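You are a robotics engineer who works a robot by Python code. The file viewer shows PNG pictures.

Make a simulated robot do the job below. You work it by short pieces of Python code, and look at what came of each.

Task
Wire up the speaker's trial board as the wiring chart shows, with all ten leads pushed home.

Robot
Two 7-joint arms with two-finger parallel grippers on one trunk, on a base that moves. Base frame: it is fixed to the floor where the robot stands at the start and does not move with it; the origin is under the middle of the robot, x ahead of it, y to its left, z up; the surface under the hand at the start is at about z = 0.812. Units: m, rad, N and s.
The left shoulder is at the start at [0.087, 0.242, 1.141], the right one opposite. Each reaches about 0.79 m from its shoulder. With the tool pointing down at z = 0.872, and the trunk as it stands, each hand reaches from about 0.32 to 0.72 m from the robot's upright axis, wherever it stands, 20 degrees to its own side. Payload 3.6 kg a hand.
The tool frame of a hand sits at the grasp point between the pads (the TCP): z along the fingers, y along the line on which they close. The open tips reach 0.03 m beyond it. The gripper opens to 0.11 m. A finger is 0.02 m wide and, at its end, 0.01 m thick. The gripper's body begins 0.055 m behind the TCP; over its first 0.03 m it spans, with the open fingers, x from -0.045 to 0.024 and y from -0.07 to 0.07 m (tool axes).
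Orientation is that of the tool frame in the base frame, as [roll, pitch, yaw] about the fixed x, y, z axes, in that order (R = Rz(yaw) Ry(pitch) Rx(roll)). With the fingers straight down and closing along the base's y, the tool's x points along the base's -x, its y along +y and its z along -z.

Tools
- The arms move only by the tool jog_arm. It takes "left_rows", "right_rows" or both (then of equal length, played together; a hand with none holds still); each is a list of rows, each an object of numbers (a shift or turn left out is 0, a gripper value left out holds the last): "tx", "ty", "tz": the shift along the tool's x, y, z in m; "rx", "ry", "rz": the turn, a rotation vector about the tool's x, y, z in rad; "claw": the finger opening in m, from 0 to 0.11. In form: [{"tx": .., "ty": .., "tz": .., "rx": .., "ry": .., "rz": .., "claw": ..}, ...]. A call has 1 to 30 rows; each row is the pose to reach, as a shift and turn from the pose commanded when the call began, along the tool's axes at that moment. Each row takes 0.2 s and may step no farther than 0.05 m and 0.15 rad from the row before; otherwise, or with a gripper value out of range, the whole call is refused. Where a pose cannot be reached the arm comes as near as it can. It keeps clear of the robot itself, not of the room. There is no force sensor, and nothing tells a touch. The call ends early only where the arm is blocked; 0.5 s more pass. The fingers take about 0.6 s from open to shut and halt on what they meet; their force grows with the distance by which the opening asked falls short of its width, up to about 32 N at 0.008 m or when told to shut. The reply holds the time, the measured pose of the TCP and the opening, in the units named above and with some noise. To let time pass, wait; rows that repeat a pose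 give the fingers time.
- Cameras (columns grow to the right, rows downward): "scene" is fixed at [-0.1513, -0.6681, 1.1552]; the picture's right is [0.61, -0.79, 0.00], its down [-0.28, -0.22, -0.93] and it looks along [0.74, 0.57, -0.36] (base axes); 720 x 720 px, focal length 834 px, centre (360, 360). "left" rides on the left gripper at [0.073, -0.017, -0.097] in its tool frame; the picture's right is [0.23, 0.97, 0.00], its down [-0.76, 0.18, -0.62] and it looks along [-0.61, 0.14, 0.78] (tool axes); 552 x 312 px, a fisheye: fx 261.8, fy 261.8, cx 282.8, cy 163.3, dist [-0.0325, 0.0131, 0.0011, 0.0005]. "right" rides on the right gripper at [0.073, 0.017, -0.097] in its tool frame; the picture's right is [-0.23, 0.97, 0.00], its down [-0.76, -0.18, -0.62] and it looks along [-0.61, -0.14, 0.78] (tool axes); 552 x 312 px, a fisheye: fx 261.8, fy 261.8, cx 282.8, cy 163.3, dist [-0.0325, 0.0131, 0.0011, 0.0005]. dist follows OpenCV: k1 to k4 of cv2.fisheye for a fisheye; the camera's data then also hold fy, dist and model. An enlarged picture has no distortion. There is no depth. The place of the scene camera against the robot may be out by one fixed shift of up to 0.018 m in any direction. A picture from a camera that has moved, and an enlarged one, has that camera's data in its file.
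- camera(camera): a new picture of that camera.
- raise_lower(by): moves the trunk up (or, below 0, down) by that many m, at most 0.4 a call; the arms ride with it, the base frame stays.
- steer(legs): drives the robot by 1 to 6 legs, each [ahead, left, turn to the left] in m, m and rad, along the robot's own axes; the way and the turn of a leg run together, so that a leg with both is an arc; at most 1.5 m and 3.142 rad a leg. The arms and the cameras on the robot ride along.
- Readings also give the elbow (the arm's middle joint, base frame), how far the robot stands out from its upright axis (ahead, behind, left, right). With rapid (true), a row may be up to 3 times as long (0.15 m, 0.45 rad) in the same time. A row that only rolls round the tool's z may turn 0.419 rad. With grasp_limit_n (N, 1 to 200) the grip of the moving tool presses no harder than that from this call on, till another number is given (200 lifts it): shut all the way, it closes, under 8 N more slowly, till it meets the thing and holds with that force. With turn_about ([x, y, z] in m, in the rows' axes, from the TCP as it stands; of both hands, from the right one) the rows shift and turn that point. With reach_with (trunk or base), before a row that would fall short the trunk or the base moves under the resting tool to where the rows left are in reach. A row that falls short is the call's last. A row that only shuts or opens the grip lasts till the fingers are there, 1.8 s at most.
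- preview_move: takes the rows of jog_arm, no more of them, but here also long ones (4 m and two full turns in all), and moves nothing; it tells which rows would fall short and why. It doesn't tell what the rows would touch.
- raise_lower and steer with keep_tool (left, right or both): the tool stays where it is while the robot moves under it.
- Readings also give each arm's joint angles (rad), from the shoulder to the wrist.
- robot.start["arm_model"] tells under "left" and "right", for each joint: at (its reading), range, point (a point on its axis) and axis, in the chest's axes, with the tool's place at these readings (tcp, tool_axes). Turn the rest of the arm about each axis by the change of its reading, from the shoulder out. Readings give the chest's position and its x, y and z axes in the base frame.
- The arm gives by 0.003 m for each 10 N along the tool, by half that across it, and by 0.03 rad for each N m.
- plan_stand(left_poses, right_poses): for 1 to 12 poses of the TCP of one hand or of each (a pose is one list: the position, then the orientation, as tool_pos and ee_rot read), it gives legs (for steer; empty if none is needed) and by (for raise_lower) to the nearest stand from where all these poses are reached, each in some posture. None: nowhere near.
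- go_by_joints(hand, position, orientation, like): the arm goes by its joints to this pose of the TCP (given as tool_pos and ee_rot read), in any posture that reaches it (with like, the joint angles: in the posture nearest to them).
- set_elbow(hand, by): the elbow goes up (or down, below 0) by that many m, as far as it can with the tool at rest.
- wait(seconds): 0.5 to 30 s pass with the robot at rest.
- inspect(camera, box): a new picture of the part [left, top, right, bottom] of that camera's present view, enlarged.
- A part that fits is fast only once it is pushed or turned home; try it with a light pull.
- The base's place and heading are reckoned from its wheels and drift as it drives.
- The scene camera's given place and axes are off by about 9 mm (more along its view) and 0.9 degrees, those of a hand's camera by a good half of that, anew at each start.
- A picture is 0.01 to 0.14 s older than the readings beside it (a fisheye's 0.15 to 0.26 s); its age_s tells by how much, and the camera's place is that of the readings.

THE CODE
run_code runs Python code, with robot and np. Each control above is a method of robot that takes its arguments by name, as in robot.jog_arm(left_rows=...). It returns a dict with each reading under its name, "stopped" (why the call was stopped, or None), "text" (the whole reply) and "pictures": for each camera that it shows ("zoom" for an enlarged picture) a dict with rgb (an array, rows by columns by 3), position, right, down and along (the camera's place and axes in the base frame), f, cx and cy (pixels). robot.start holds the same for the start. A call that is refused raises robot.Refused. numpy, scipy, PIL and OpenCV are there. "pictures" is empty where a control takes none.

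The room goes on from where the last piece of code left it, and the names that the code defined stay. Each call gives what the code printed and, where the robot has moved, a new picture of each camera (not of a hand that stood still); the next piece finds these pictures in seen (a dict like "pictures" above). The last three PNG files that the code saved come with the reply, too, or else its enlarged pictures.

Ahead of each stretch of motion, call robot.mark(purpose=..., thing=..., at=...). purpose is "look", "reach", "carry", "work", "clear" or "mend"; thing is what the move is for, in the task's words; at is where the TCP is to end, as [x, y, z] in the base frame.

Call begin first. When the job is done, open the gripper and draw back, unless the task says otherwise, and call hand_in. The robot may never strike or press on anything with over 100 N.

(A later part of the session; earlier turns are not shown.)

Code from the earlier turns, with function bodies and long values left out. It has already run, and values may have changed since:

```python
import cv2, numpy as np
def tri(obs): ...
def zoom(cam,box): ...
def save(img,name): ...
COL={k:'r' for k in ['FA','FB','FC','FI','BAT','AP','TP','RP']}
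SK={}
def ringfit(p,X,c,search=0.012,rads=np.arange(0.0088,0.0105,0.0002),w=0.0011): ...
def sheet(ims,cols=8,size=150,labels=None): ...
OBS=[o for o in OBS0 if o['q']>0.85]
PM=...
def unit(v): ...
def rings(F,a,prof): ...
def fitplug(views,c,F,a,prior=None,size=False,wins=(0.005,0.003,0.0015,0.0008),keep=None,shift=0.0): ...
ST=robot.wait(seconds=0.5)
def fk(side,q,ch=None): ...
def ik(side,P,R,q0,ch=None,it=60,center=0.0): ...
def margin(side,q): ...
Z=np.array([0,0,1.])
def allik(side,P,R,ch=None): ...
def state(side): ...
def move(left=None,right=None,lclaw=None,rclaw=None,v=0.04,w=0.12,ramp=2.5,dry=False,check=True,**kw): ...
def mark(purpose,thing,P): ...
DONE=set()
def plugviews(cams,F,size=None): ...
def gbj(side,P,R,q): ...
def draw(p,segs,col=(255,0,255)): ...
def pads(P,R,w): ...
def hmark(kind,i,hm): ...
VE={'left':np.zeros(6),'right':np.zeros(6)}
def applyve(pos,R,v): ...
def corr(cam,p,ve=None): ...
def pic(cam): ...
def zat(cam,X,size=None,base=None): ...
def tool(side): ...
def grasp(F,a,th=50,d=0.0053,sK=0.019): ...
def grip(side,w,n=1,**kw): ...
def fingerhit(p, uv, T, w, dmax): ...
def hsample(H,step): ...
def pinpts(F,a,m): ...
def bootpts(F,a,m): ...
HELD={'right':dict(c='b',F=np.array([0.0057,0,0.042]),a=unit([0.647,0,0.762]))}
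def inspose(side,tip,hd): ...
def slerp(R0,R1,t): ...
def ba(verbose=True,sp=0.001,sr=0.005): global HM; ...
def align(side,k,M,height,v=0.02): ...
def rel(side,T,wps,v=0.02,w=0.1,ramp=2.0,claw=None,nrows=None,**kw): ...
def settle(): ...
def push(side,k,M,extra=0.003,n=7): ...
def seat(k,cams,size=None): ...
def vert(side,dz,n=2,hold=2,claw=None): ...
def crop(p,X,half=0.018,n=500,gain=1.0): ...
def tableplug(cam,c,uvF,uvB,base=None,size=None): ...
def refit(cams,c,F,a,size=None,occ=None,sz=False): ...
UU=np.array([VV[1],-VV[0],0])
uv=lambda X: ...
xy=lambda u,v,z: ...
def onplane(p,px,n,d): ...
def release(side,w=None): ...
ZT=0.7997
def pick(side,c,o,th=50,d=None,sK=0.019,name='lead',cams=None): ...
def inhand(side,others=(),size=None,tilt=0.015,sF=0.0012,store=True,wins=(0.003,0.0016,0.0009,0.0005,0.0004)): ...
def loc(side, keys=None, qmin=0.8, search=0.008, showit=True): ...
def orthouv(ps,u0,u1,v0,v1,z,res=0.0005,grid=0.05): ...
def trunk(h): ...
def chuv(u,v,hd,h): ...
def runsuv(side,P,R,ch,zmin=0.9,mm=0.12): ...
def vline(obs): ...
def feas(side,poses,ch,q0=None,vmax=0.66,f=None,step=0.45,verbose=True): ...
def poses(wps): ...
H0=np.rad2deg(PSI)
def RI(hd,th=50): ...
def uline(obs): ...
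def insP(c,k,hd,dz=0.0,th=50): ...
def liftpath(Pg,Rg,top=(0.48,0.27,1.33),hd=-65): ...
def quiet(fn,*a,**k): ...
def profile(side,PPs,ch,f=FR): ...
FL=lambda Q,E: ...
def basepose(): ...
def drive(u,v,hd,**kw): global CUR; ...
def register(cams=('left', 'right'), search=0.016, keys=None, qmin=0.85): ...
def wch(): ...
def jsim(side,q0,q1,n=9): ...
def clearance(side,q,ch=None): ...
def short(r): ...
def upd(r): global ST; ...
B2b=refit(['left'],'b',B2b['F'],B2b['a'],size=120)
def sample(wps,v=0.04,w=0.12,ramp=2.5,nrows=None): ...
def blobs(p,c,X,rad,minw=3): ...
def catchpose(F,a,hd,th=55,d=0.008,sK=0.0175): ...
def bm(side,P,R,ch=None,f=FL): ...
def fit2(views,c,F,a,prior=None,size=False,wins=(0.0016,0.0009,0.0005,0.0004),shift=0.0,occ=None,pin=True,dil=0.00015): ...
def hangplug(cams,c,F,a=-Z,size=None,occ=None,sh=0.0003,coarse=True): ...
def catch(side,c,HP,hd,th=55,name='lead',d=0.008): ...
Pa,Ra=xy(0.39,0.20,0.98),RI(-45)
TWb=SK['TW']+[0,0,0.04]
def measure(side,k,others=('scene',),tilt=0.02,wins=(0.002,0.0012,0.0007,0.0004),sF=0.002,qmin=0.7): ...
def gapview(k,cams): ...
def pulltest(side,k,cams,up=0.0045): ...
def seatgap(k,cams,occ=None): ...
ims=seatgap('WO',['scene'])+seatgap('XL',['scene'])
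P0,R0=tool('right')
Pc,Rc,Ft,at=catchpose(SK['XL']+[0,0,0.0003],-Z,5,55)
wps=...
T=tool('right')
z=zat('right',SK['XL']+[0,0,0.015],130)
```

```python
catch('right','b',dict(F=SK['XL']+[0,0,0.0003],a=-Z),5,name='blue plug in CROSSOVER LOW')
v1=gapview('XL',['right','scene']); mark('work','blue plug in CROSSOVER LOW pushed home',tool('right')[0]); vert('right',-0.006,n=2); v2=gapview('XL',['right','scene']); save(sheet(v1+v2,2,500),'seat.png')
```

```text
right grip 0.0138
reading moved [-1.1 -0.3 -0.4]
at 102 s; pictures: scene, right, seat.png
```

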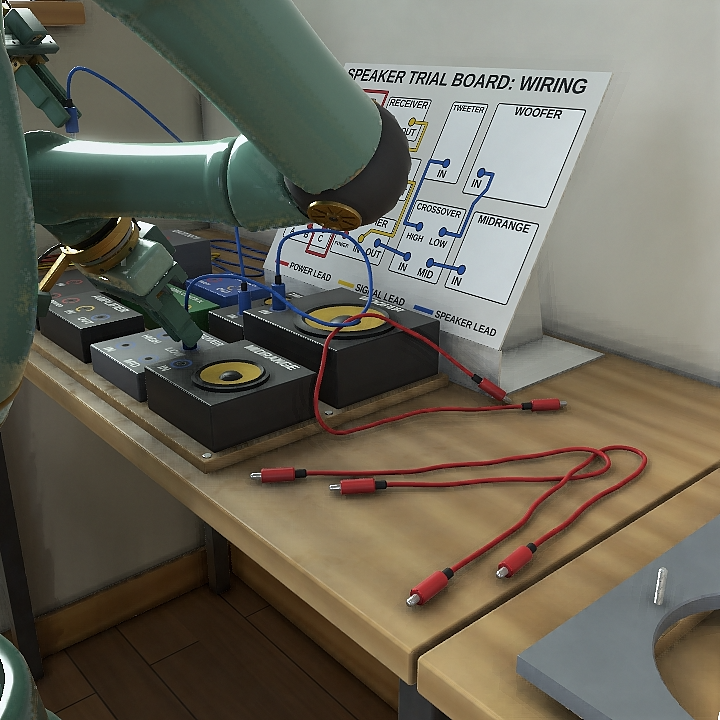

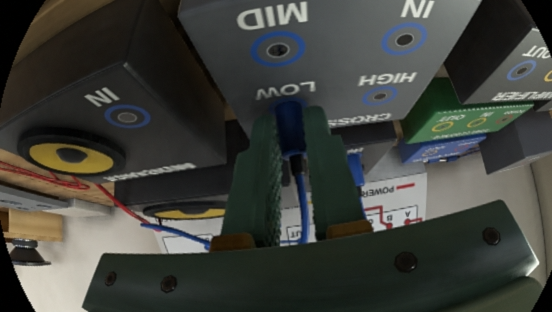

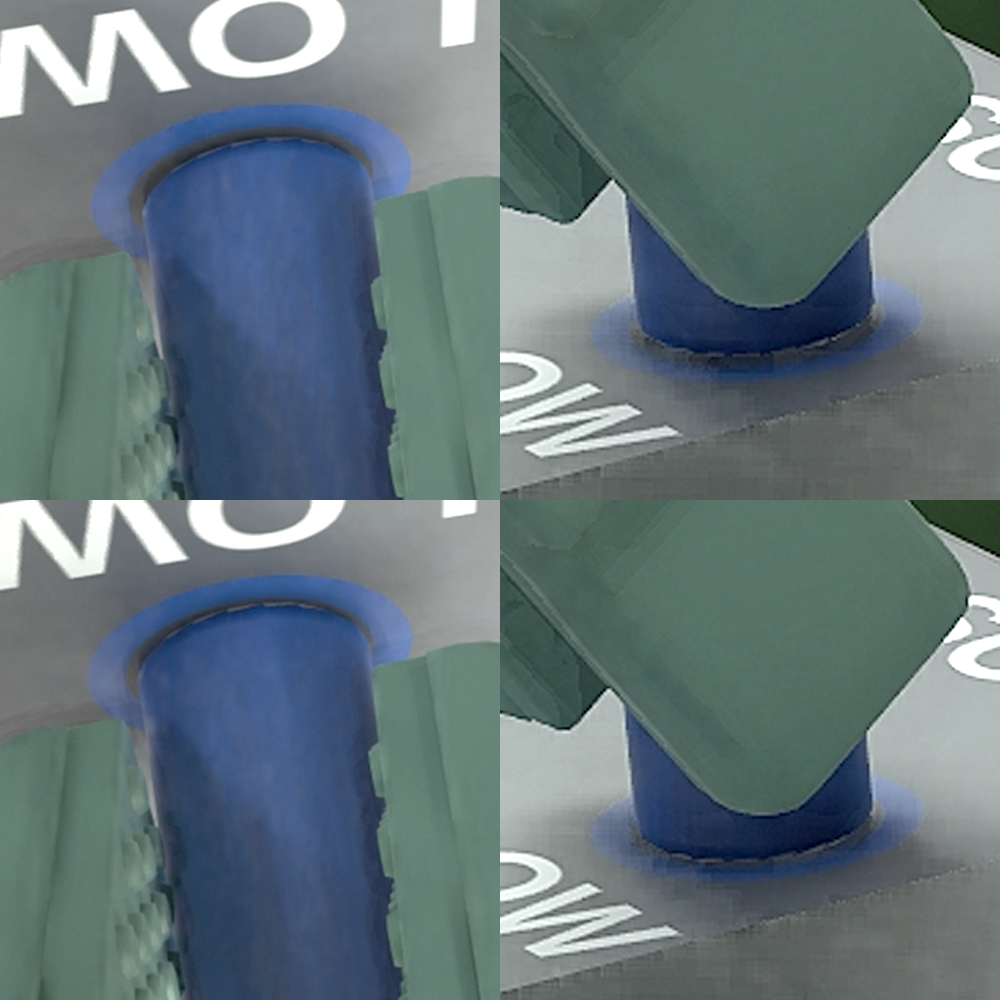

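```python
vert('right',0.0058,n=1,hold=1); P0,R0=tool('right'); Pr,Rr=xy(0.39,-0.10,1.04),RI(65,55)
mark('clear','blue plug in CROSSOVER LOW',Pr); release('right')
wps=[(P0-0.04*R0[:,2],R0),(xy(0.335,0.03,0.98),slerp(R0,Rr,0.45)),(Pr,Rr)]
r=move(right=wps,rclaw=([0,0.5,1],[0.024,0.024,0.05])); VE['right']*=0
q0=np.array(ST['left_joint angles']); Q2,E2,m2=allik('left',Pa,Ra,wch()); k2=FL(Q2,E2)&(m2>0.2)&(Q2[:,1]<1.3)
for q1 in Q2[k2][::4]:
    qs=[q0+(q1-q0)*t for t in np.linspace(0,1,9)]; tr=[fk('left',q,wch()) for q in qs]
    print(np.round(q1,2),'maxdist %.3f clear %.3f minz %.3f'%(max(np.linalg.norm(x[0]-TWb) for x in tr),min(clearance('left',q) for q in qs),min(x[0][2] for x in tr)),np.round(uv(tr[4][0]),2),np.round(uv(tr[4][1][:,2]),2))
```

```text
reading moved [ 0.4 -0.2  0.2]
right grip 0.0234
rows 13 PREVIEW: right hand would fall short: row 4, 5, 6, 7, 8, 9, 10, 11, 12, 13 (row 4: the arm would meet the robot's body; short by 0.014 m and 0.087 rad; the last pose is in reach with the trunk moved by 0.05 m; with reach_with the robot looks for a place from which the rows are in reach)
[ 0.22 -0.   -0.    2.18  1.49 -2.35  0.14] maxdist 0.402 clear 0.111 minz 0.928 [0.26 0.41 0.97] [ 0.39 -0.4  -0.83]
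[ 0.23  0.18 -0.11  2.18  1.48 -2.15  0.17] maxdist 0.394 clear 0.108 minz 0.935 [0.27 0.4  0.97] [ 0.39 -0.4  -0.83]
[ 0.26  0.35 -0.23  2.18  1.46 -1.95  0.19] maxdist 0.386 clear 0.108 minz 0.942 [0.28 0.4  0.98] [ 0.39 -0.4  -0.83]
[ 0.32  0.53 -0.36  2.18  1.45 -1.74  0.22] maxdist 0.380 clear 0.108 minz 0.949 [0.29 0.4  0.98] [ 0.4  -0.39 -0.83]
[ 0.41  0.69 -0.53  2.18  1.42 -1.54  0.25] maxdist 0.374 clear 0.108 minz 0.956 [0.3  0.4  0.99] [ 0.41 -0.38 -0.83]
[ 0.55  0.83 -0.73  2.18  1.39 -1.34  0.29] maxdist 0.370 clear 0.106 minz 0.963 [0.31 0.39 0.99] [ 0.43 -0.37 -0.82]
[ 0.77  0.95 -1.01  2.18  1.35 -1.13  0.33] maxdist 0.367 clear 0.107 minz 0.970 [0.32 0.39 1.  ] [ 0.45 -0.36 -0.81]
[ 1.07  1.01 -1.37  2.18  1.3  -0.93  0.39] maxdist 0.369 clear 0.105 minz 0.975 [0.33 0.39 1.  ] [ 0.49 -0.36 -0.79]
[ 1.41  1.01 -1.77  2.18  1.22 -0.74  0.49] maxdist 0.371 clear 0.104 minz 0.979 [0.34 0.38 1.  ] [ 0.53 -0.37 -0.76]
[ 1.71  0.95 -2.13  2.18  1.08 -0.55  0.64] maxdist 0.373 clear 0.104 minz 0.980 [0.35 0.37 0.99] [ 0.57 -0.39 -0.72]
[ 0.23 -0.18  0.11  2.18  1.49 -2.54  0.12] maxdist 0.411 clear 0.111 minz 0.923 [0.25 0.41 0.96] [ 0.4  -0.39 -0.83]
at 103 s; pictures: scene, right
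```

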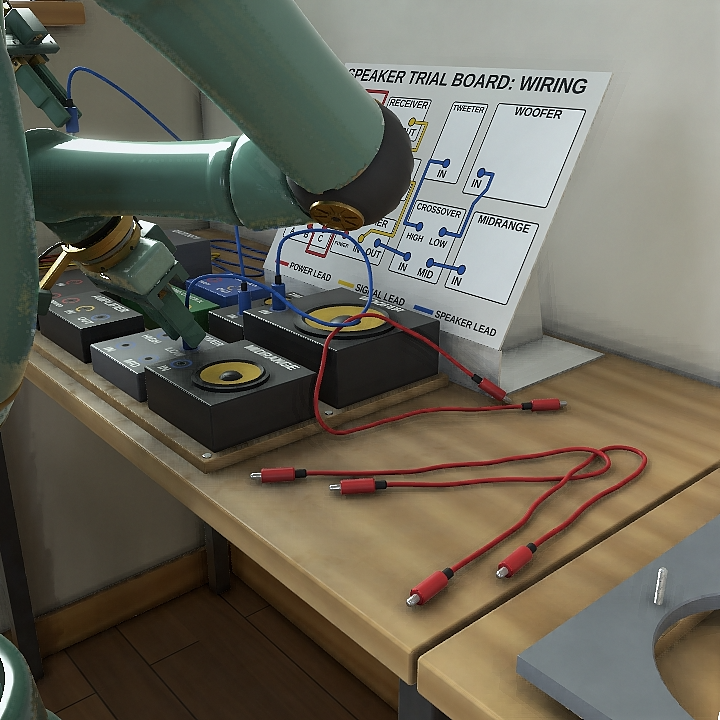

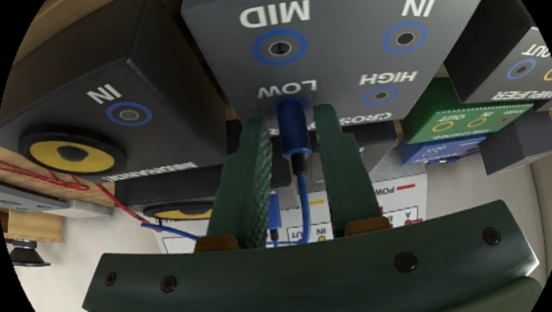

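```python
P0,R0=tool('right'); Pr,Rr=xy(0.40,-0.10,1.05),RI(70,62)
wps=[(P0-0.035*R0[:,2],R0),(xy(0.358,0.06,0.975),RI(15,72)),(xy(0.385,0.02,1.04),RI(35,72)),(Pr,Rr)]
mark('clear','blue plug in CROSSOVER LOW',Pr)
r=move(right=wps,rclaw=([0,0.5,1],[0.024,0.024,0.05]))
if r:
    q1=Q2[k2][24]; print(q1); mark('carry','blue speaker lead',Pa); r=gbj('left',Pa,Ra,q1)
```

```text
right P [ 0.371  -0.1778  1.0513] z [ 0.2487  0.3974 -0.8833] grip 0.0504 q [0.724, 0.913, -0.728, 2.499, 1.695, -1.848, 0.887] elb [0.2396, -0.5055, 1.11]
   err mm [-0.132   1.7629  1.2574] rot mrad [-0.8048  0.2177 -4.155 ]
[ 0.7725  0.9477 -1.0136  2.1811  1.3545 -1.1347  0.332 ]
Traceback (most recent call last):
  File "code80", line 7, in <module>
    q1=Q2[k2][24]; print(q1); mark('carry','blue speaker lead',Pa); r=gbj('left',Pa,Ra,q1)
                                                                      ~~~^^^^^^^^^^^^^^^^^
  File "code19", line 8, in gbj
    Pb,Rb=w2b(P,R); r=upd(robot.go_by_joints(hand=side,position=[float(x) for x in Pb],orientation=[float(x) for x in Rot.from_matrix(Rb).as_euler('xyz')],like=[float(x) for x in q])); state(side); return r
                          ~~~~~~~~~~~~~~~~~~^^^^^^^^^^^^^^^^^^^^^^^^^^^^^^^^^^^^^^^^^^^^^^^^^^^^^^^^^^^^^^^^^^^^^^^^^^^^^^^^^^^^^^^^^^^^^^^^^^^^^^^^^^^^^^^^^^^^^^^^^^^^^^^^^^^^^^^^^^
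Refused: it found no way there; nothing moved
at 106 s; pictures: scene, right
```

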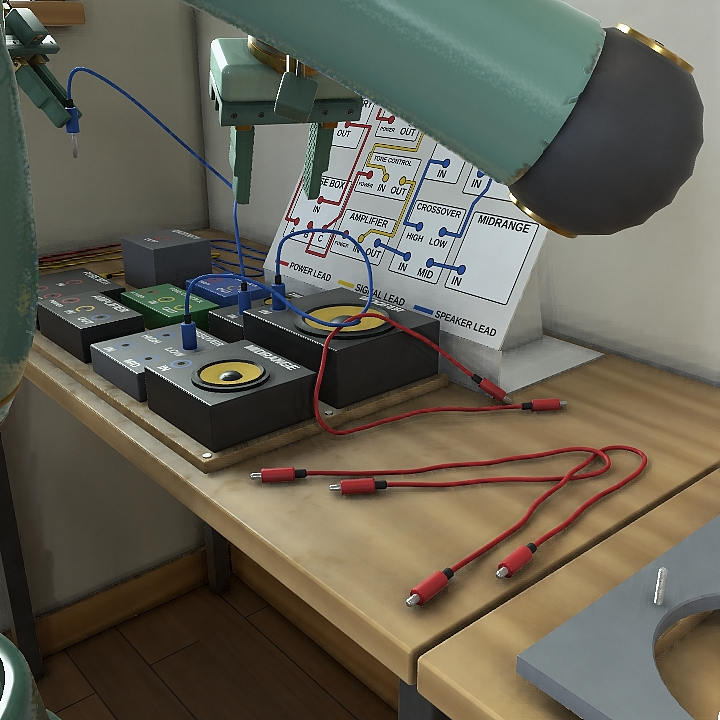

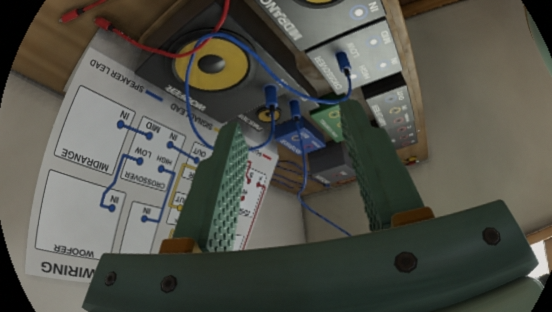

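```python
q0=np.array(ST['left_joint angles']); cands=[]
for tu,tv,tz,hd in[(0.39,0.20,0.98,-45),(0.38,0.25,1.01,-50),(0.36,0.28,1.04,-50)]:
    Pt,Rt=xy(tu,tv,tz),RI(hd); Q2,E2,m2=allik('left',Pt,Rt,wch()); k2=FL(Q2,E2)&(m2>0.2)&(Q2[:,1]<1.45)&(Q2[:,1]>0.6)
    for q1 in Q2[k2][::4]:
        qs=[q0+(q1-q0)*t for t in np.linspace(0,1,9)]; tr=[fk('left',q,wch()) for q in qs]
        md=max(np.linalg.norm(x[0]-TWb) for x in tr); cl=min(clearance('left',q) for q in qs); mz=min(x[0][2] for x in tr)
        if md<0.38 and cl>0.05 and mz>0.955: cands.append((Pt,Rt,q1,md,mz))
print(len(cands))
for Pt,Rt,q1,md,mz in cands:
    try:
        mark('carry','blue speaker lead',Pt); r=gbj('left',Pt,Rt,q1); print('went',uv(Pt),q1,md,mz); break
    except robot.Refused as e: print(np.round(uv(Pt),2),np.round(q1,2),e)
```

```text
16
left P [0.4244 0.117  0.98  ] z [ 0.3546 -0.5384 -0.7644] grip 0.0135 q [0.494, 0.784, -0.654, 2.178, 1.401, -1.401, 0.267] elb [0.1537, 0.416, 1.0533]
went [0.39 0.2  0.98] [ 0.4722  0.7613 -0.6247  2.1773  1.4067 -1.4341  0.2636] 0.3726184763726333 0.9597859749759451
at 110 s; pictures: scene, left
```

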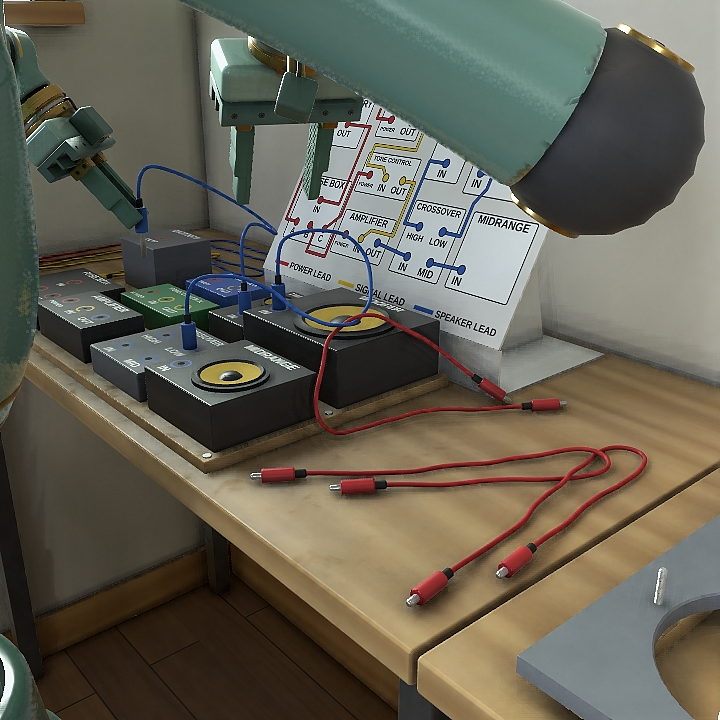

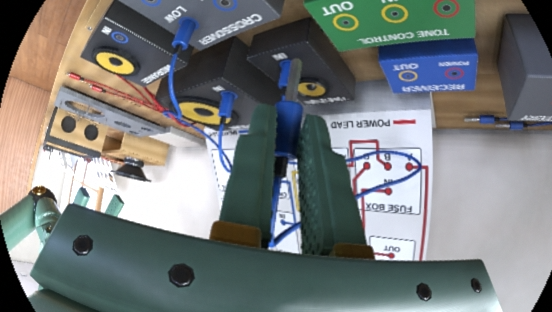

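```python
def hover(side,k,hd,via=(),h=0.007,others=('scene',),other=None,**kw):
    Ph,Rh=inspose(side,SK[k]+[0,0,h],H0+hd); mark('carry',HELD[side].get('name','lead'),Ph)
    W={side:list(via)+[(Ph+[0,0,0.03],Rh),(Ph,Rh)]}
    if other: W['left' if side=='right' else 'right']=other
    r=move(**W,**{'v':0.035,**kw})
    if not r: return None
    settle(); OBS.extend(loc(side))
    for c in others:
        if c!='scene': OBS.extend(loc(c,showit=False))
    return measure(side,k,others=others)
VE['left']*=0
M=hover('left','XH',-35,others=('scene','right'))
```

```text
left P [0.389  0.0502 0.9169] z [ 0.4341 -0.4658 -0.7711] grip 0.0135 q [0.33, 0.579, -0.808, 2.197, 0.906, -1.407, 0.55] elb [0.1292, 0.3596, 1.0025]
   err mm [-0.7678  1.6541  0.4539] rot mrad [-1.0524  3.5742 -0.1481]
loc ['AO', 'TP', 'TI', 'TO', 'RP', 'RO', 'XH', 'XM', 'MI'] [ 0.8 -0.2  0.2 -1.7 -1.5  2.1] res [0.02 0.01 0.01 0.02 0.02 0.03 0.02 0.01 0.01]
loc ['AO', 'BAT', 'TO', 'RP', 'XI', 'XM', 'MI'] [-0.5 -0.6 -1.6 -0.5  0.5 -0.6] res [0.03 0.02 0.06 0.02 0.03 0.03 0.01]
left ring q 0.95 off [0.04 0.05 0.  ]
scene ring q 0.97 off [ 0.09 -0.02  0.  ]
right ring q 0.31 off [-0.17 -0.    0.  ]
tip - socket mm [-0.85  1.94  7.89] axis [-0.0123  0.0052 -0.9999] in tool [ 0.0065 -0.0001  0.0402] [ 0.6478 -0.0022  0.7618] was [0.0061 0.     0.0407] ['82/0.08/-0.04', '118/0.05/-0.01'] [-0.01 -0.   -0.02]
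at 112 s; pictures: scene, left, rings.png, meas.png
```

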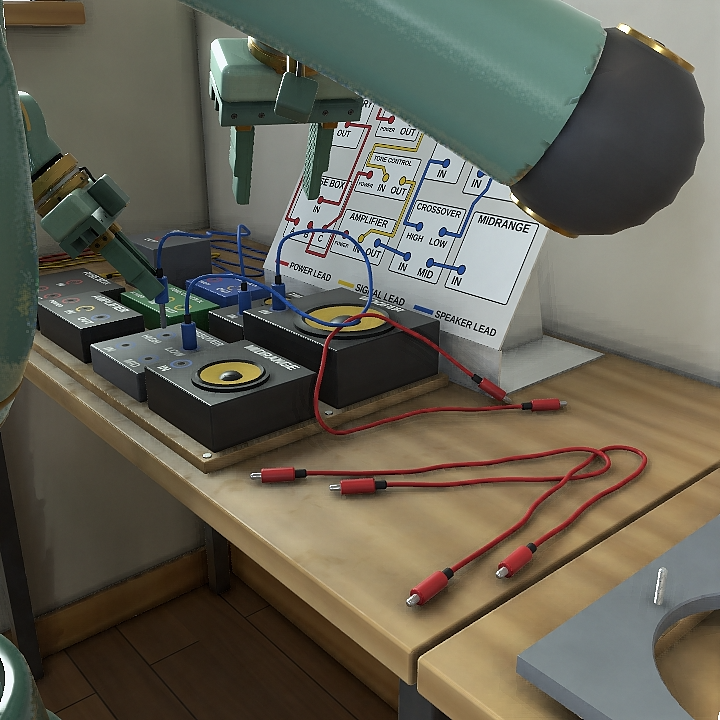

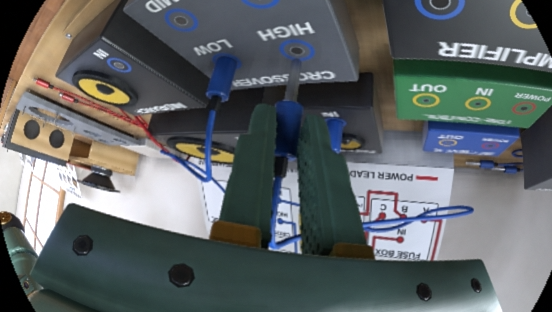

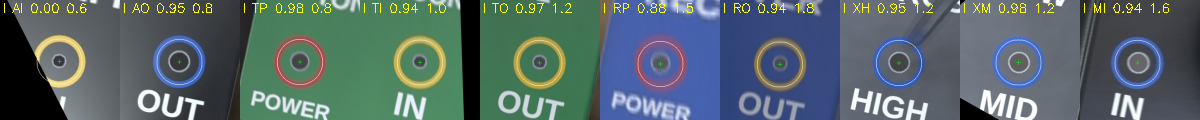

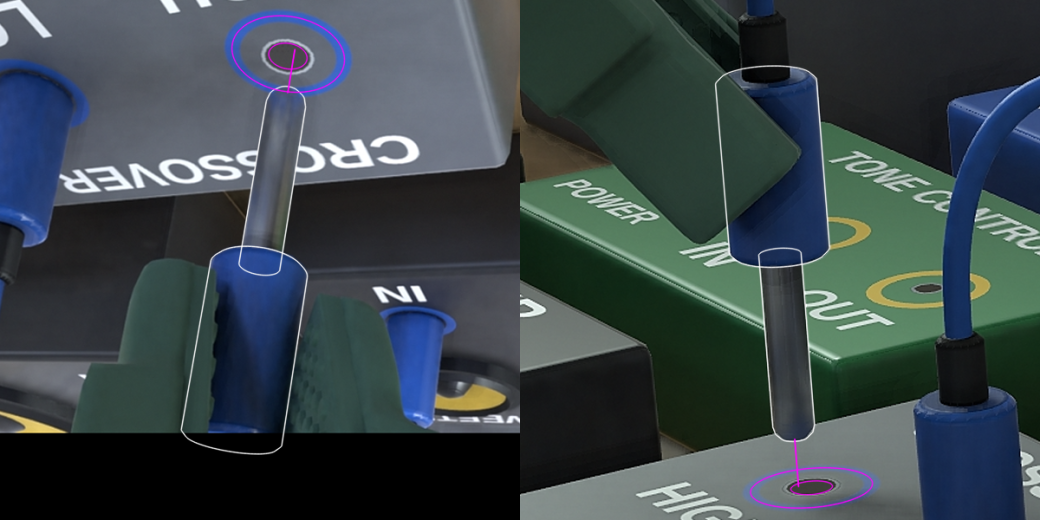

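```python
pl_,ps_,pr_=pic('left'),pic('scene'),pic('right')
print([np.round(uv(x) if i==0 else x,3) for i,x in enumerate(tri([(pl_,(472,210)),(ps_,(243,228))]))])
save(sheet([zoom('scene',[130,190,330,360])['rgb'],zoom('right',[200,20,400,220])['rgb'],zoom('left',[330,120,500,280])['rgb']],3,552),'loop.png')
```

```text
[array([0.593, 0.27 , 0.908]), array([0.001, 0.001])]
at 112 s; pictures: loop.png
```

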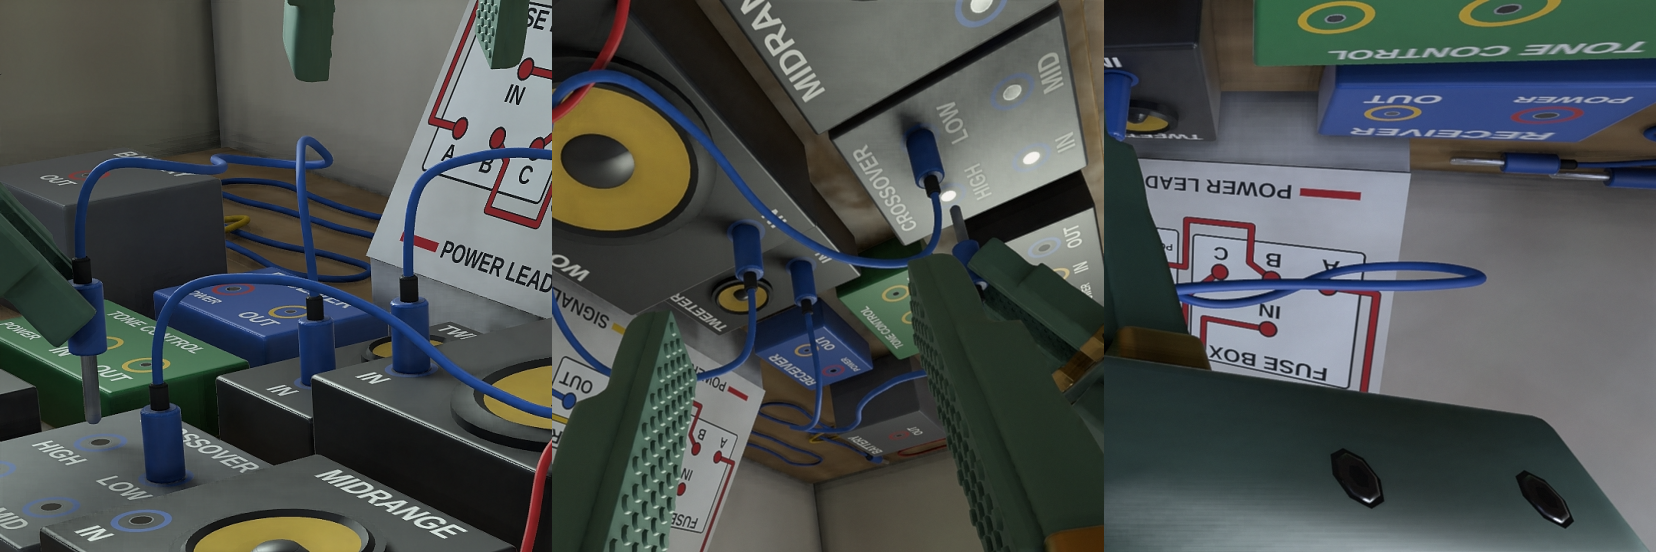

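```python
r=push('left','XH',M,extra=0.006); save(sheet(gapview('XH',['left','scene']),2,500),'seat0.png')
ims=seatgap('XH',['scene'],occ=[(tool('left'),0.0145)])
```

```text
asked [  0.053   -1.597  -44.1455] reading moved [  0.5  -2.  -37.7] grip 0.0135
XH scene F - socket [ 0.01 -0.01 -0.17] ['44/0.06/-0.08']
at 114 s; pictures: scene, left, seat0.png
```

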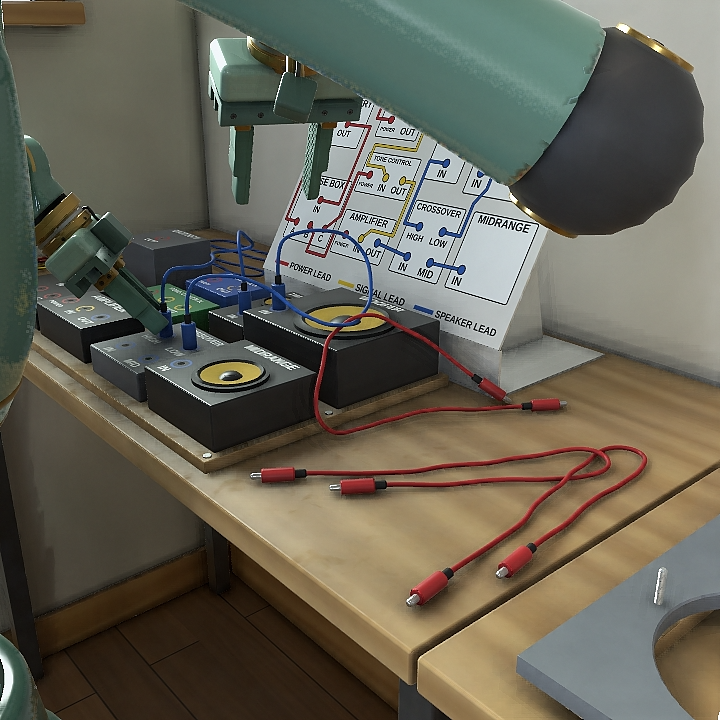

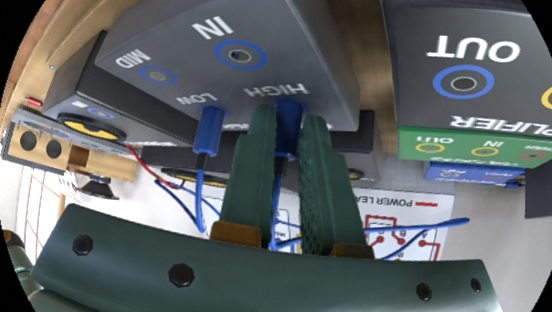

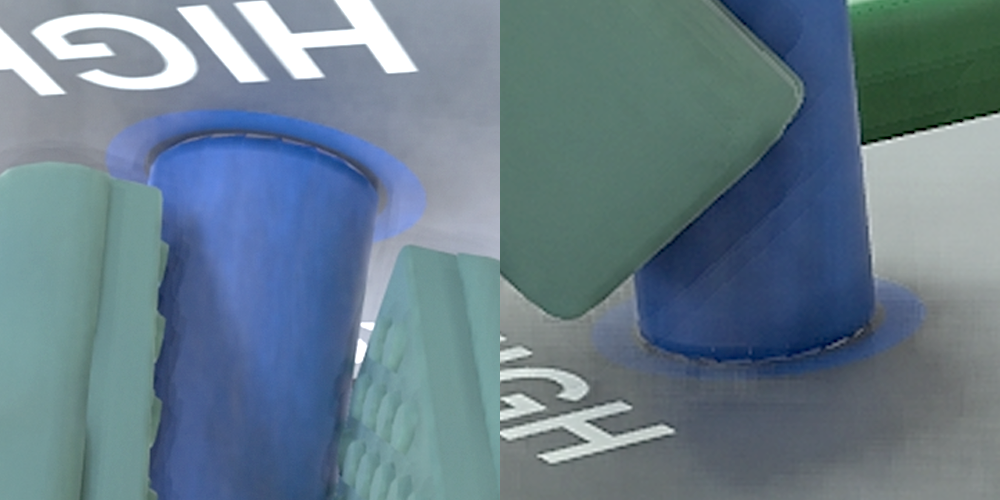

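```python
pulltest('left','XH',['left','scene'],up=0.0073)
def simctl(side,PPs,q0,ch,center=0.0,verbose=True):
    q=np.array(q0,float); worst=0; mg=9; cl=9; q2=0
    for P,R in PPs:
        q,e=ik(side,P,R,q,ch,it=25,center=center); worst=max(worst,e); mg=min(mg,margin(side,q)); q2=max(q2,q[1])
        if side=='left': cl=min(cl,clearance(side,q,ch))
    if verbose: print('   end',np.round(q,2),'err %.4f margin %.2f clear %.3f maxq2 %.2f'%(worst,mg,cl,q2))
    return q,worst,mg,cl,q2
Pg,Rg=grasp(B2b['F'],B2b['a']); ch=chuv(0.04,0.05,-10.2,0.12)
w_=[(Pg,Rg),(Pg+[0,0,0.1],slerp(Rg,RI(0),0.1)),(xy(0.41,0.56,1.11),slerp(Rg,RI(-15),0.5)),(xy(0.46,0.47,1.26),slerp(Rg,RI(-35),0.85)),(xy(0.47,0.31,1.33),RI(-65))]
print('seen [0.323, 1.883, 0.283, 1.972, 2.827, -1.508, -0.017]')
for c in(0,0.03,0.1): simctl('left',poses(w_),[0.571,0.97,-0.773,0.658,2.035,-2.41,0.628],ch,c)
```

```text
reading moved [ 0.4 -0.3  0.3]
seen [0.323, 1.883, 0.283, 1.972, 2.827, -1.508, -0.017]
   end [ 0.3   1.88  0.29  1.96  2.82 -1.5  -0.03] err 0.0001 margin 0.04 clear 0.033 maxq2 2.09
   end [ 0.24  1.84  0.38  1.96  2.8  -1.55  0.03] err 0.0000 margin 0.06 clear 0.033 maxq2 2.07
   end [ 1.28  1.27 -0.31  1.96  2.76 -2.17  0.63] err 0.0000 margin 0.10 clear 0.033 maxq2 2.03
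at 115 s; pictures: scene, seat.png
```

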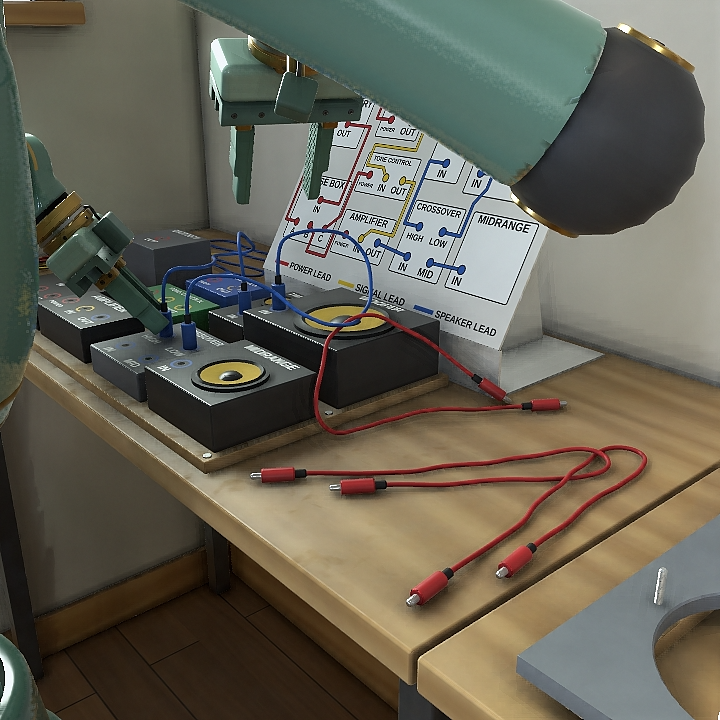

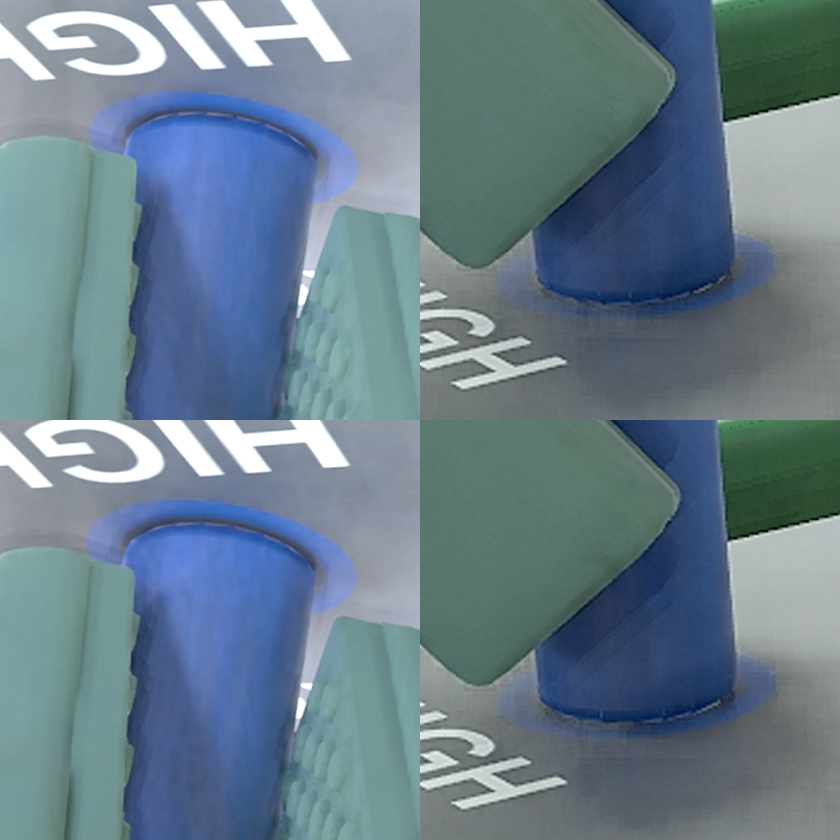

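```python
DONE.add('XH')
def ride(T,ch0,ch1):
    dR=ch1[1]@ch0[1].T; psi=np.arctan2(dR[1,0],dR[0,0]); return ch1[0]+dR@(T[0]-ch0[0]),dR@T[1]
def simseq(side,q,steps,verbose=True):
    # steps: ('ch',stand) rides with the base or trunk, ('go',waypoints)
    q=np.array(q,float); ch=wch(); st=None; ok=True; mgs=[]
    for kind,x in steps:
        T=fk(side,q,ch)[:2]
        if kind=='base': ch=chuv(*x); T=fk(side,q,ch)[:2]; st=x
        elif kind=='trunk':
            h0=st[3]
            for t in np.linspace(0,1,7)[1:]:
                ch=chuv(*st[:3],h0+(x-h0)*t); q,e=ik(side,T[0]+[0,0,(x-h0)*t],T[1],q,ch)
            st=st[:3]+(x,)
        else:
            q,e,mg,cl,q2=simctl(side,poses([T]+list(x)),q,ch,verbose=False); ok&=e<0.001; mgs.append(mg)
            if verbose: print('   go err %.4f margin %.2f clear %.3f maxq2 %.2f'%(e,mg,cl,q2),np.round(q,2),'elb',np.round(uv(fk(side,q,ch)[2][3]),2))
            continue
        if verbose: print('  ',kind,x,'tcp',np.round(uv(fk(side,q,ch)[0]),3),'clear %.3f'%clearance(side,q,ch))
    return q,ok,min(mgs)
FB3,aB3=xy(0.645,0.609,0.8072),unit(xy(-0.12,0.99,0)); Pg,Rg=grasp(FB3,aB3); PL,RL=tool('left'); ql=ST['left_joint angles']
for stP in[(0.08,0.09,-15,0.12),(0.09,0.08,-20,0.12),(0.10,0.10,-10,0.12)]:
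    print(stP)
    simseq('left',ql,[('go',[(PL-0.04*RL[:,2],RL),(xy(0.32,0.33,1.06),RI(-40,65))]),('base',stP),('go',[(xy(0.60,0.52,1.0),slerp(RI(-80,65),Rg,0.7)),(Pg+[0,0,0.04],Rg),(Pg,Rg)]),
      ('go',[(Pg+[0,0,0.08],slerp(Rg,RI(-83),0.1)),(xy(0.62,0.42,1.08),slerp(Rg,RI(-80),0.6)),(xy(0.56,0.30,1.25),RI(-75))]),('trunk',0.26),('base',(-0.02,-0.03,5,0.26)),
      ('go',[(xy(0.40,0.27,1.08),RI(-45))]),('go',[(xy(0.33,0.10,0.97),RI(-35)),insP('b','XM',-35)])])
```

```text
(0.08, 0.09, -15, 0.12)
   go err 0.0000 margin 0.15 clear 0.107 maxq2 1.29 [ 0.61  1.29 -0.51  2.29  1.91 -1.56  0.34] elb [0.   0.51 1.19]
   base (0.08, 0.09, -15, 0.12) tcp [0.521 0.261 1.062] clear 0.043
   go err 0.0001 margin 0.23 clear 0.040 maxq2 1.33 [ 0.81  0.74 -0.98  0.75  0.92 -1.8  -0.47] elb [0.41 0.45 1.09]
   go err 0.0001 margin 0.32 clear 0.044 maxq2 1.33 [ 0.98  1.32 -0.32  1.99  2.54 -1.85  0.22] elb [0.35 0.58 1.23]
   trunk 0.26 tcp [0.56 0.3  1.39] clear 0.123
   base (-0.02, -0.03, 5, 0.26) tcp [0.359 0.332 1.39 ] clear 0.172
   go err 0.0000 margin 0.38 clear 0.144 maxq2 1.19 [ 0.25  0.83 -0.41  1.83  1.53 -1.26 -0.11] elb [0.04 0.44 1.2 ]
   go err 0.0000 margin 0.55 clear 0.178 maxq2 0.83 [-0.04  0.3  -0.66  1.59  0.5  -0.82  0.14] elb [-0.02  0.29  1.1 ]
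(0.09, 0.08, -20, 0.12)
   go err 0.0000 margin 0.15 clear 0.107 maxq2 1.29 [ 0.61  1.29 -0.51  2.29  1.91 -1.56  0.34] elb [0.   0.51 1.19]
   base (0.09, 0.08, -20, 0.12) tcp [0.544 0.212 1.062] clear 0.077
   go err 0.0000 margin 0.23 clear 0.056 maxq2 1.51 [ 0.62  0.91 -0.86  0.94  0.99 -1.85 -0.39] elb [0.42 0.47 1.09]
   go err 0.0000 margin 0.18 clear 0.058 maxq2 1.83 [ 0.84  1.83 -0.44  2.07  2.69 -1.4  -0.22] elb [0.3  0.58 1.33]
   trunk 0.26 tcp [0.56 0.3  1.39] clear 0.106
   base (-0.02, -0.03, 5, 0.26) tcp [0.313 0.368 1.39 ] clear 0.161
   go err 0.0000 margin 0.32 clear 0.139 maxq2 1.49 [ 0.31  0.9  -0.51  1.83  1.54 -1.17 -0.11] elb [0.04 0.46 1.22]
   go err 0.0000 margin 0.55 clear 0.165 maxq2 0.90 [ 0.    0.35 -0.74  1.59  0.47 -0.8   0.23] elb [-0.01  0.3   1.11]
(0.1, 0.1, -10, 0.12)
   go err 0.0000 margin 0.15 clear 0.107 maxq2 1.29 [ 0.61  1.29 -0.51  2.29  1.91 -1.56  0.34] elb [0.   0.51 1.19]
   base (0.1, 0.1, -10, 0.12) tcp [0.525 0.309 1.062] clear 0.012
   go err 0.0001 margin 0.23 clear 0.012 maxq2 1.29 [ 0.86  0.66 -1.06  0.8   0.94 -1.87 -0.41] elb [0.41 0.47 1.08]
   go err 0.0001 margin 0.35 clear 0.037 maxq2 1.16 [ 1.11  1.14 -0.41  2.01  2.51 -1.94  0.34] elb [0.37 0.58 1.21]
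   trunk 0.26 tcp [0.56 0.3  1.39] clear 0.120
   base (-0.02, -0.03, 5, 0.26) tcp [0.373 0.282 1.39 ] clear 0.181
   go err 0.0000 margin 0.41 clear 0.152 maxq2 1.05 [ 0.22  0.78 -0.33  1.83  1.52 -1.34 -0.11] elb [0.04 0.43 1.19]
   go err 0.0000 margin 0.55 clear 0.190 maxq2 0.78 [-0.07  0.26 -0.6   1.59  0.51 -0.84  0.06] elb [-0.02  0.28  1.1 ]
at 115 s; pictures: none, as the robot has not moved
```

```python
wps=[(PL-0.04*RL[:,2],RL),(xy(0.32,0.33,1.07),RI(-40,65))]
mark('clear','blue speaker lead',wps[-1][0]); release('left'); VE['left']*=0
r=move(left=wps,lclaw=([0,0.5,1],[0.024,0.024,0.03]))
mark('reach','rear blue speaker lead',Pg)
r=drive(0.08,0.09,-15); settle(); o=register(qmin=0.85); OBS.extend(o); state('left')
```

```text
left grip 0.0245
left P [0.3792 0.2571 1.0693] z [ 0.2621 -0.3332 -0.9057] grip 0.0291 q [0.637, 1.3, -0.508, 2.299, 1.95, -1.587, 0.363] elb [0.1071, 0.5042, 1.1914]
   err mm [-1.37   -0.6622 -0.6945] rot mrad [-1.2356 -0.766  -0.419 ]
leg [0.0586 0.1326] -0.522904768308813 now [0.0748 0.0972 0.    ] -15.47389962040842
stand [ 0.0013  0.0028 -0.0023] rings 8 cost 2.1 {'left': array([ 0.7,  0.2, -0.2, -1. , -1.5,  1.2]), 'right': array([-0.9, -0.4, -0.1, -0.1, -1. ,  1.4])}
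left P [0.5634 0.1541 1.0699] z [ 0.0628 -0.42   -0.9054] grip 0.0291 q [0.637, 1.3, -0.508, 2.3, 1.951, -1.587, 0.365] elb [0.4552, 0.5041, 1.191]
at 121 s; pictures: scene, right, left, rings.png
```

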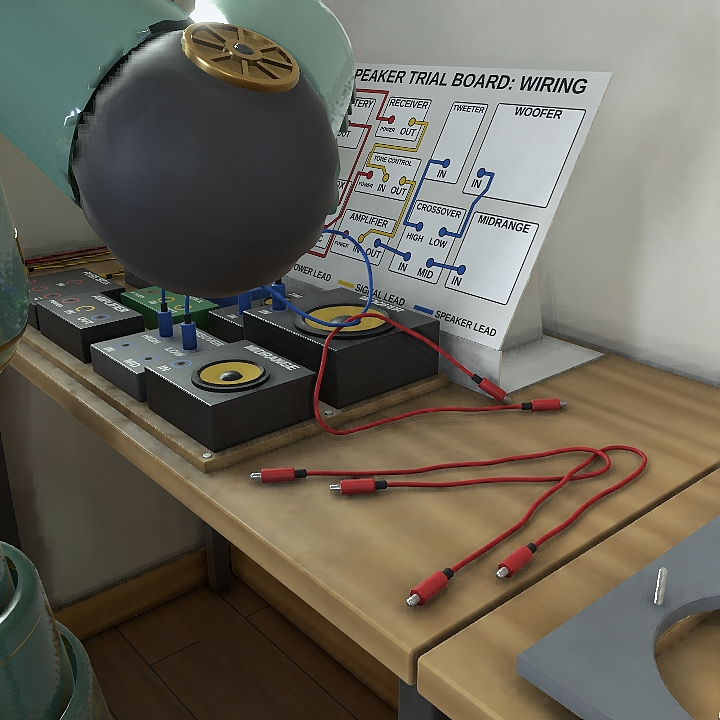

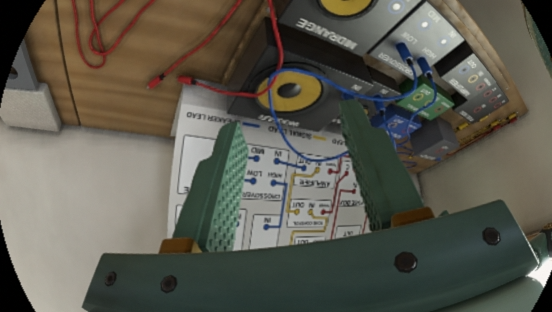

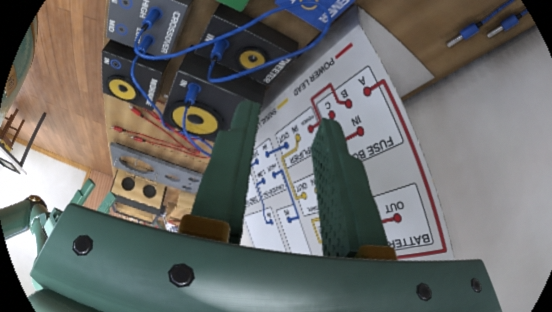

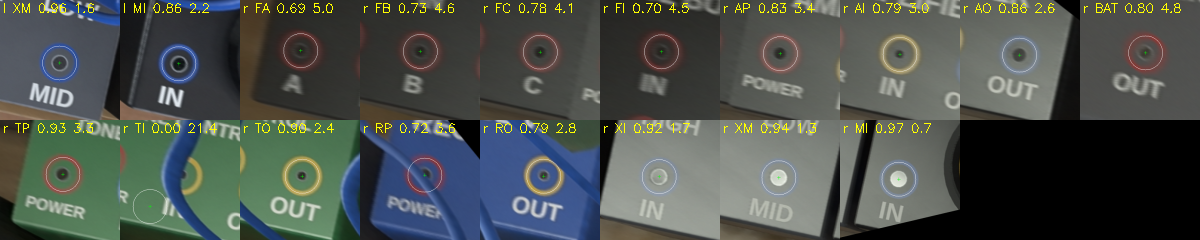

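```python
VE['left']*=0
wps=[(xy(0.60,0.52,1.0),slerp(RI(-80,65),Rg,0.7)),(Pg+[0,0,0.04],Rg)]
q,ok,mg=simseq('left',ST['left_joint angles'],[('go',wps+[(Pg,Rg)])])
if ok:
    r=move(left=wps,lclaw=0.028); settle()
    B3=refit(['left'],'b',FB3,aB3,size=120); print(uv(B3['F']),uv(B3['a'])); save(B3['vis'][0],'fit.png')
```

```text
go err 0.0001 margin 0.21 clear 0.035 maxq2 1.34 [ 0.8   0.75 -0.98  0.79  0.94 -1.84 -0.44] elb [0.41 0.46 1.09]
left P [0.7546 0.4298 0.868 ] z [ 0.0591  0.7645 -0.6419] grip 0.0287 q [0.812, 0.84, -0.96, 0.972, 1.059, -2.016, -0.367] elb [0.5001, 0.3902, 1.0999]
   err mm [ 1.9053  0.4315 -0.6271] rot mrad [1.7254 6.5297 2.0856]
b [0.7518 0.4622 0.8072] [0.0263 0.9996 0.0035] yaw 88.5 ['118/0.15/-0.03']
[0.6417 0.6059 0.8072] [-0.1782  0.984   0.0035]
at 125 s; pictures: scene, left, fit.png
```

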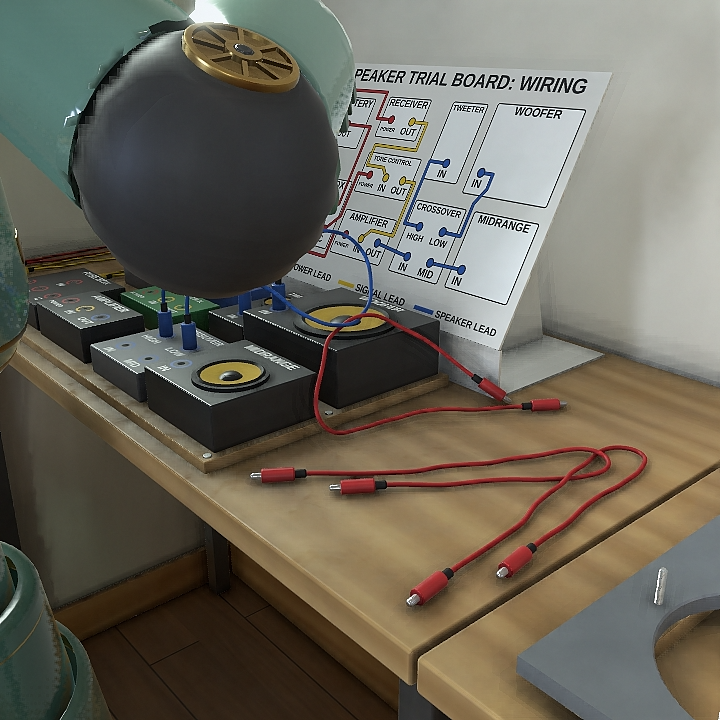

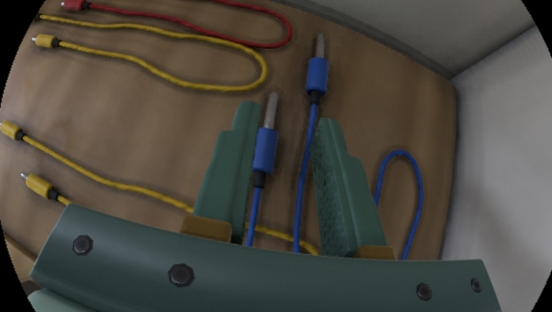

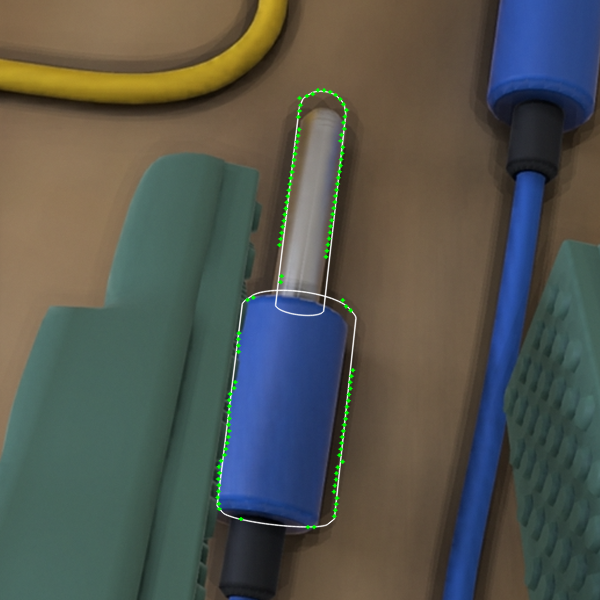

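```python
z=zat('left',B3['F'],120); z2=zat('left',xy(0.663,0.67,0.807),92)
o2=refit(['left'],'b',xy(0.663,0.678,0.8072),aB3,size=92); print(uv(o2['F']))
save(sheet([crop(z,B3['F'],0.04,700),o2['vis'][0]],2,700),'fit.png')
```

```text
b [0.7848 0.5226 0.8072] [ 0.0685  0.9976 -0.0036] yaw 86.1 ['140/0.03/-0.07']
[0.6616 0.6717 0.8072]
at 125 s; pictures: fit.png
```

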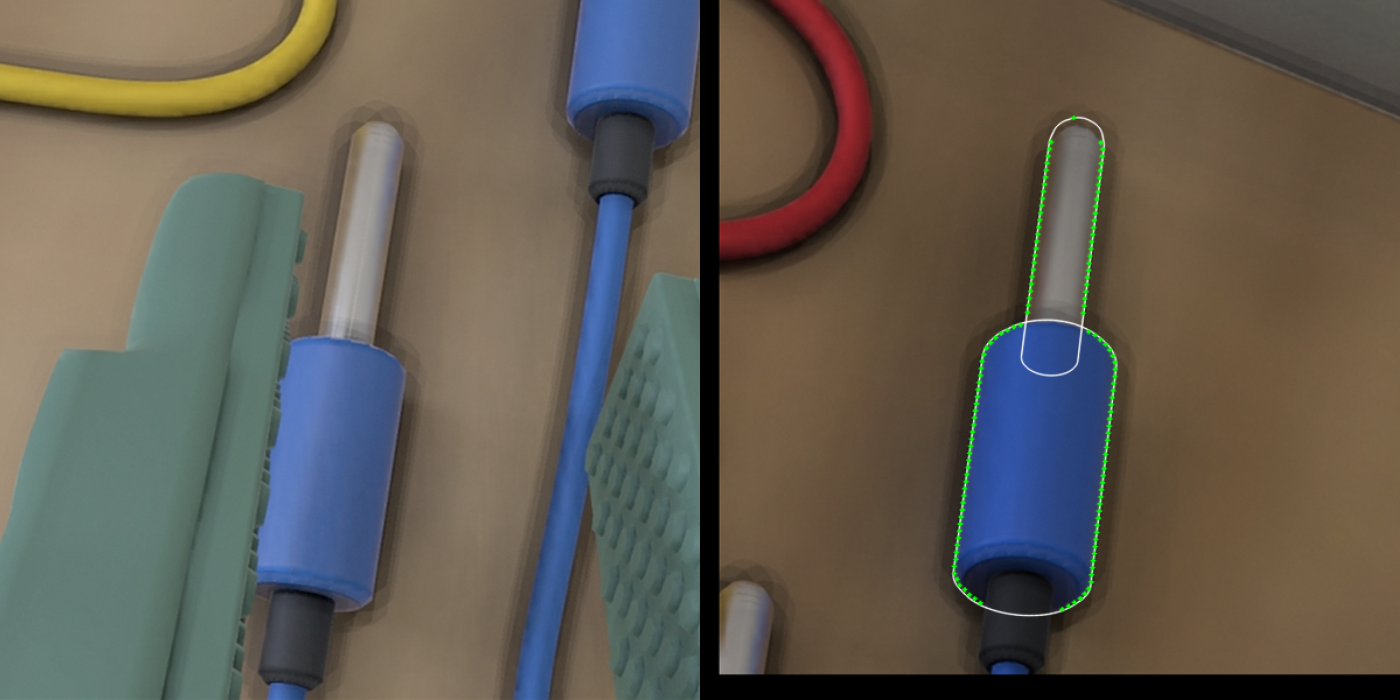

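```python
def refit(cams,c,F,a,size=None,occ=None,sz=False,coarse=True):
    z0=ZT+PM[c]['r']; vw=plugviews(cams,F-0.004*a,size); pr=lambda F,a:[(F[2]-z0)/1e-4,a[2]/0.015]; o=dict(F=F,a=a)
    occ=occ or [(tool(s),ST[s+'_grip_width']-0.001) for s in cams if s!='scene']
    def keep(p,E,F,a):
        k=np.ones(len(E),bool)
        for T,w in occ: k&=~fingerhit(p,E,T,w,1.0)
        return k
    if coarse: o=fitplug(vw,c,F,a,prior=pr,wins=(0.006,0.004,0.002,0.001),shift=0.001*(len(vw)>1),keep=keep)
    o=fit2(vw,c,o['F'],o['a'],prior=pr,shift=0.001*(len(vw)>1),occ=occ,size=sz,wins=(0.0009,0.0005,0.0004))
    print(c,np.round(uv(o['F']),4),np.round(uv(o['a']),3),o['info'],o['m'] if sz else ''); save(sheet(o['vis'],len(vw),560),'fit.png'); return o
B3=refit(['left'],'b',B3['F']-0.0015*B3['a']-0.0015*UU,B3['a'],size=120)
```

```text
b [0.6411 0.6048 0.8072] [-0.135  0.991  0.   ] ['104/0.01/-0.03']
at 125 s; pictures: fit.png
```

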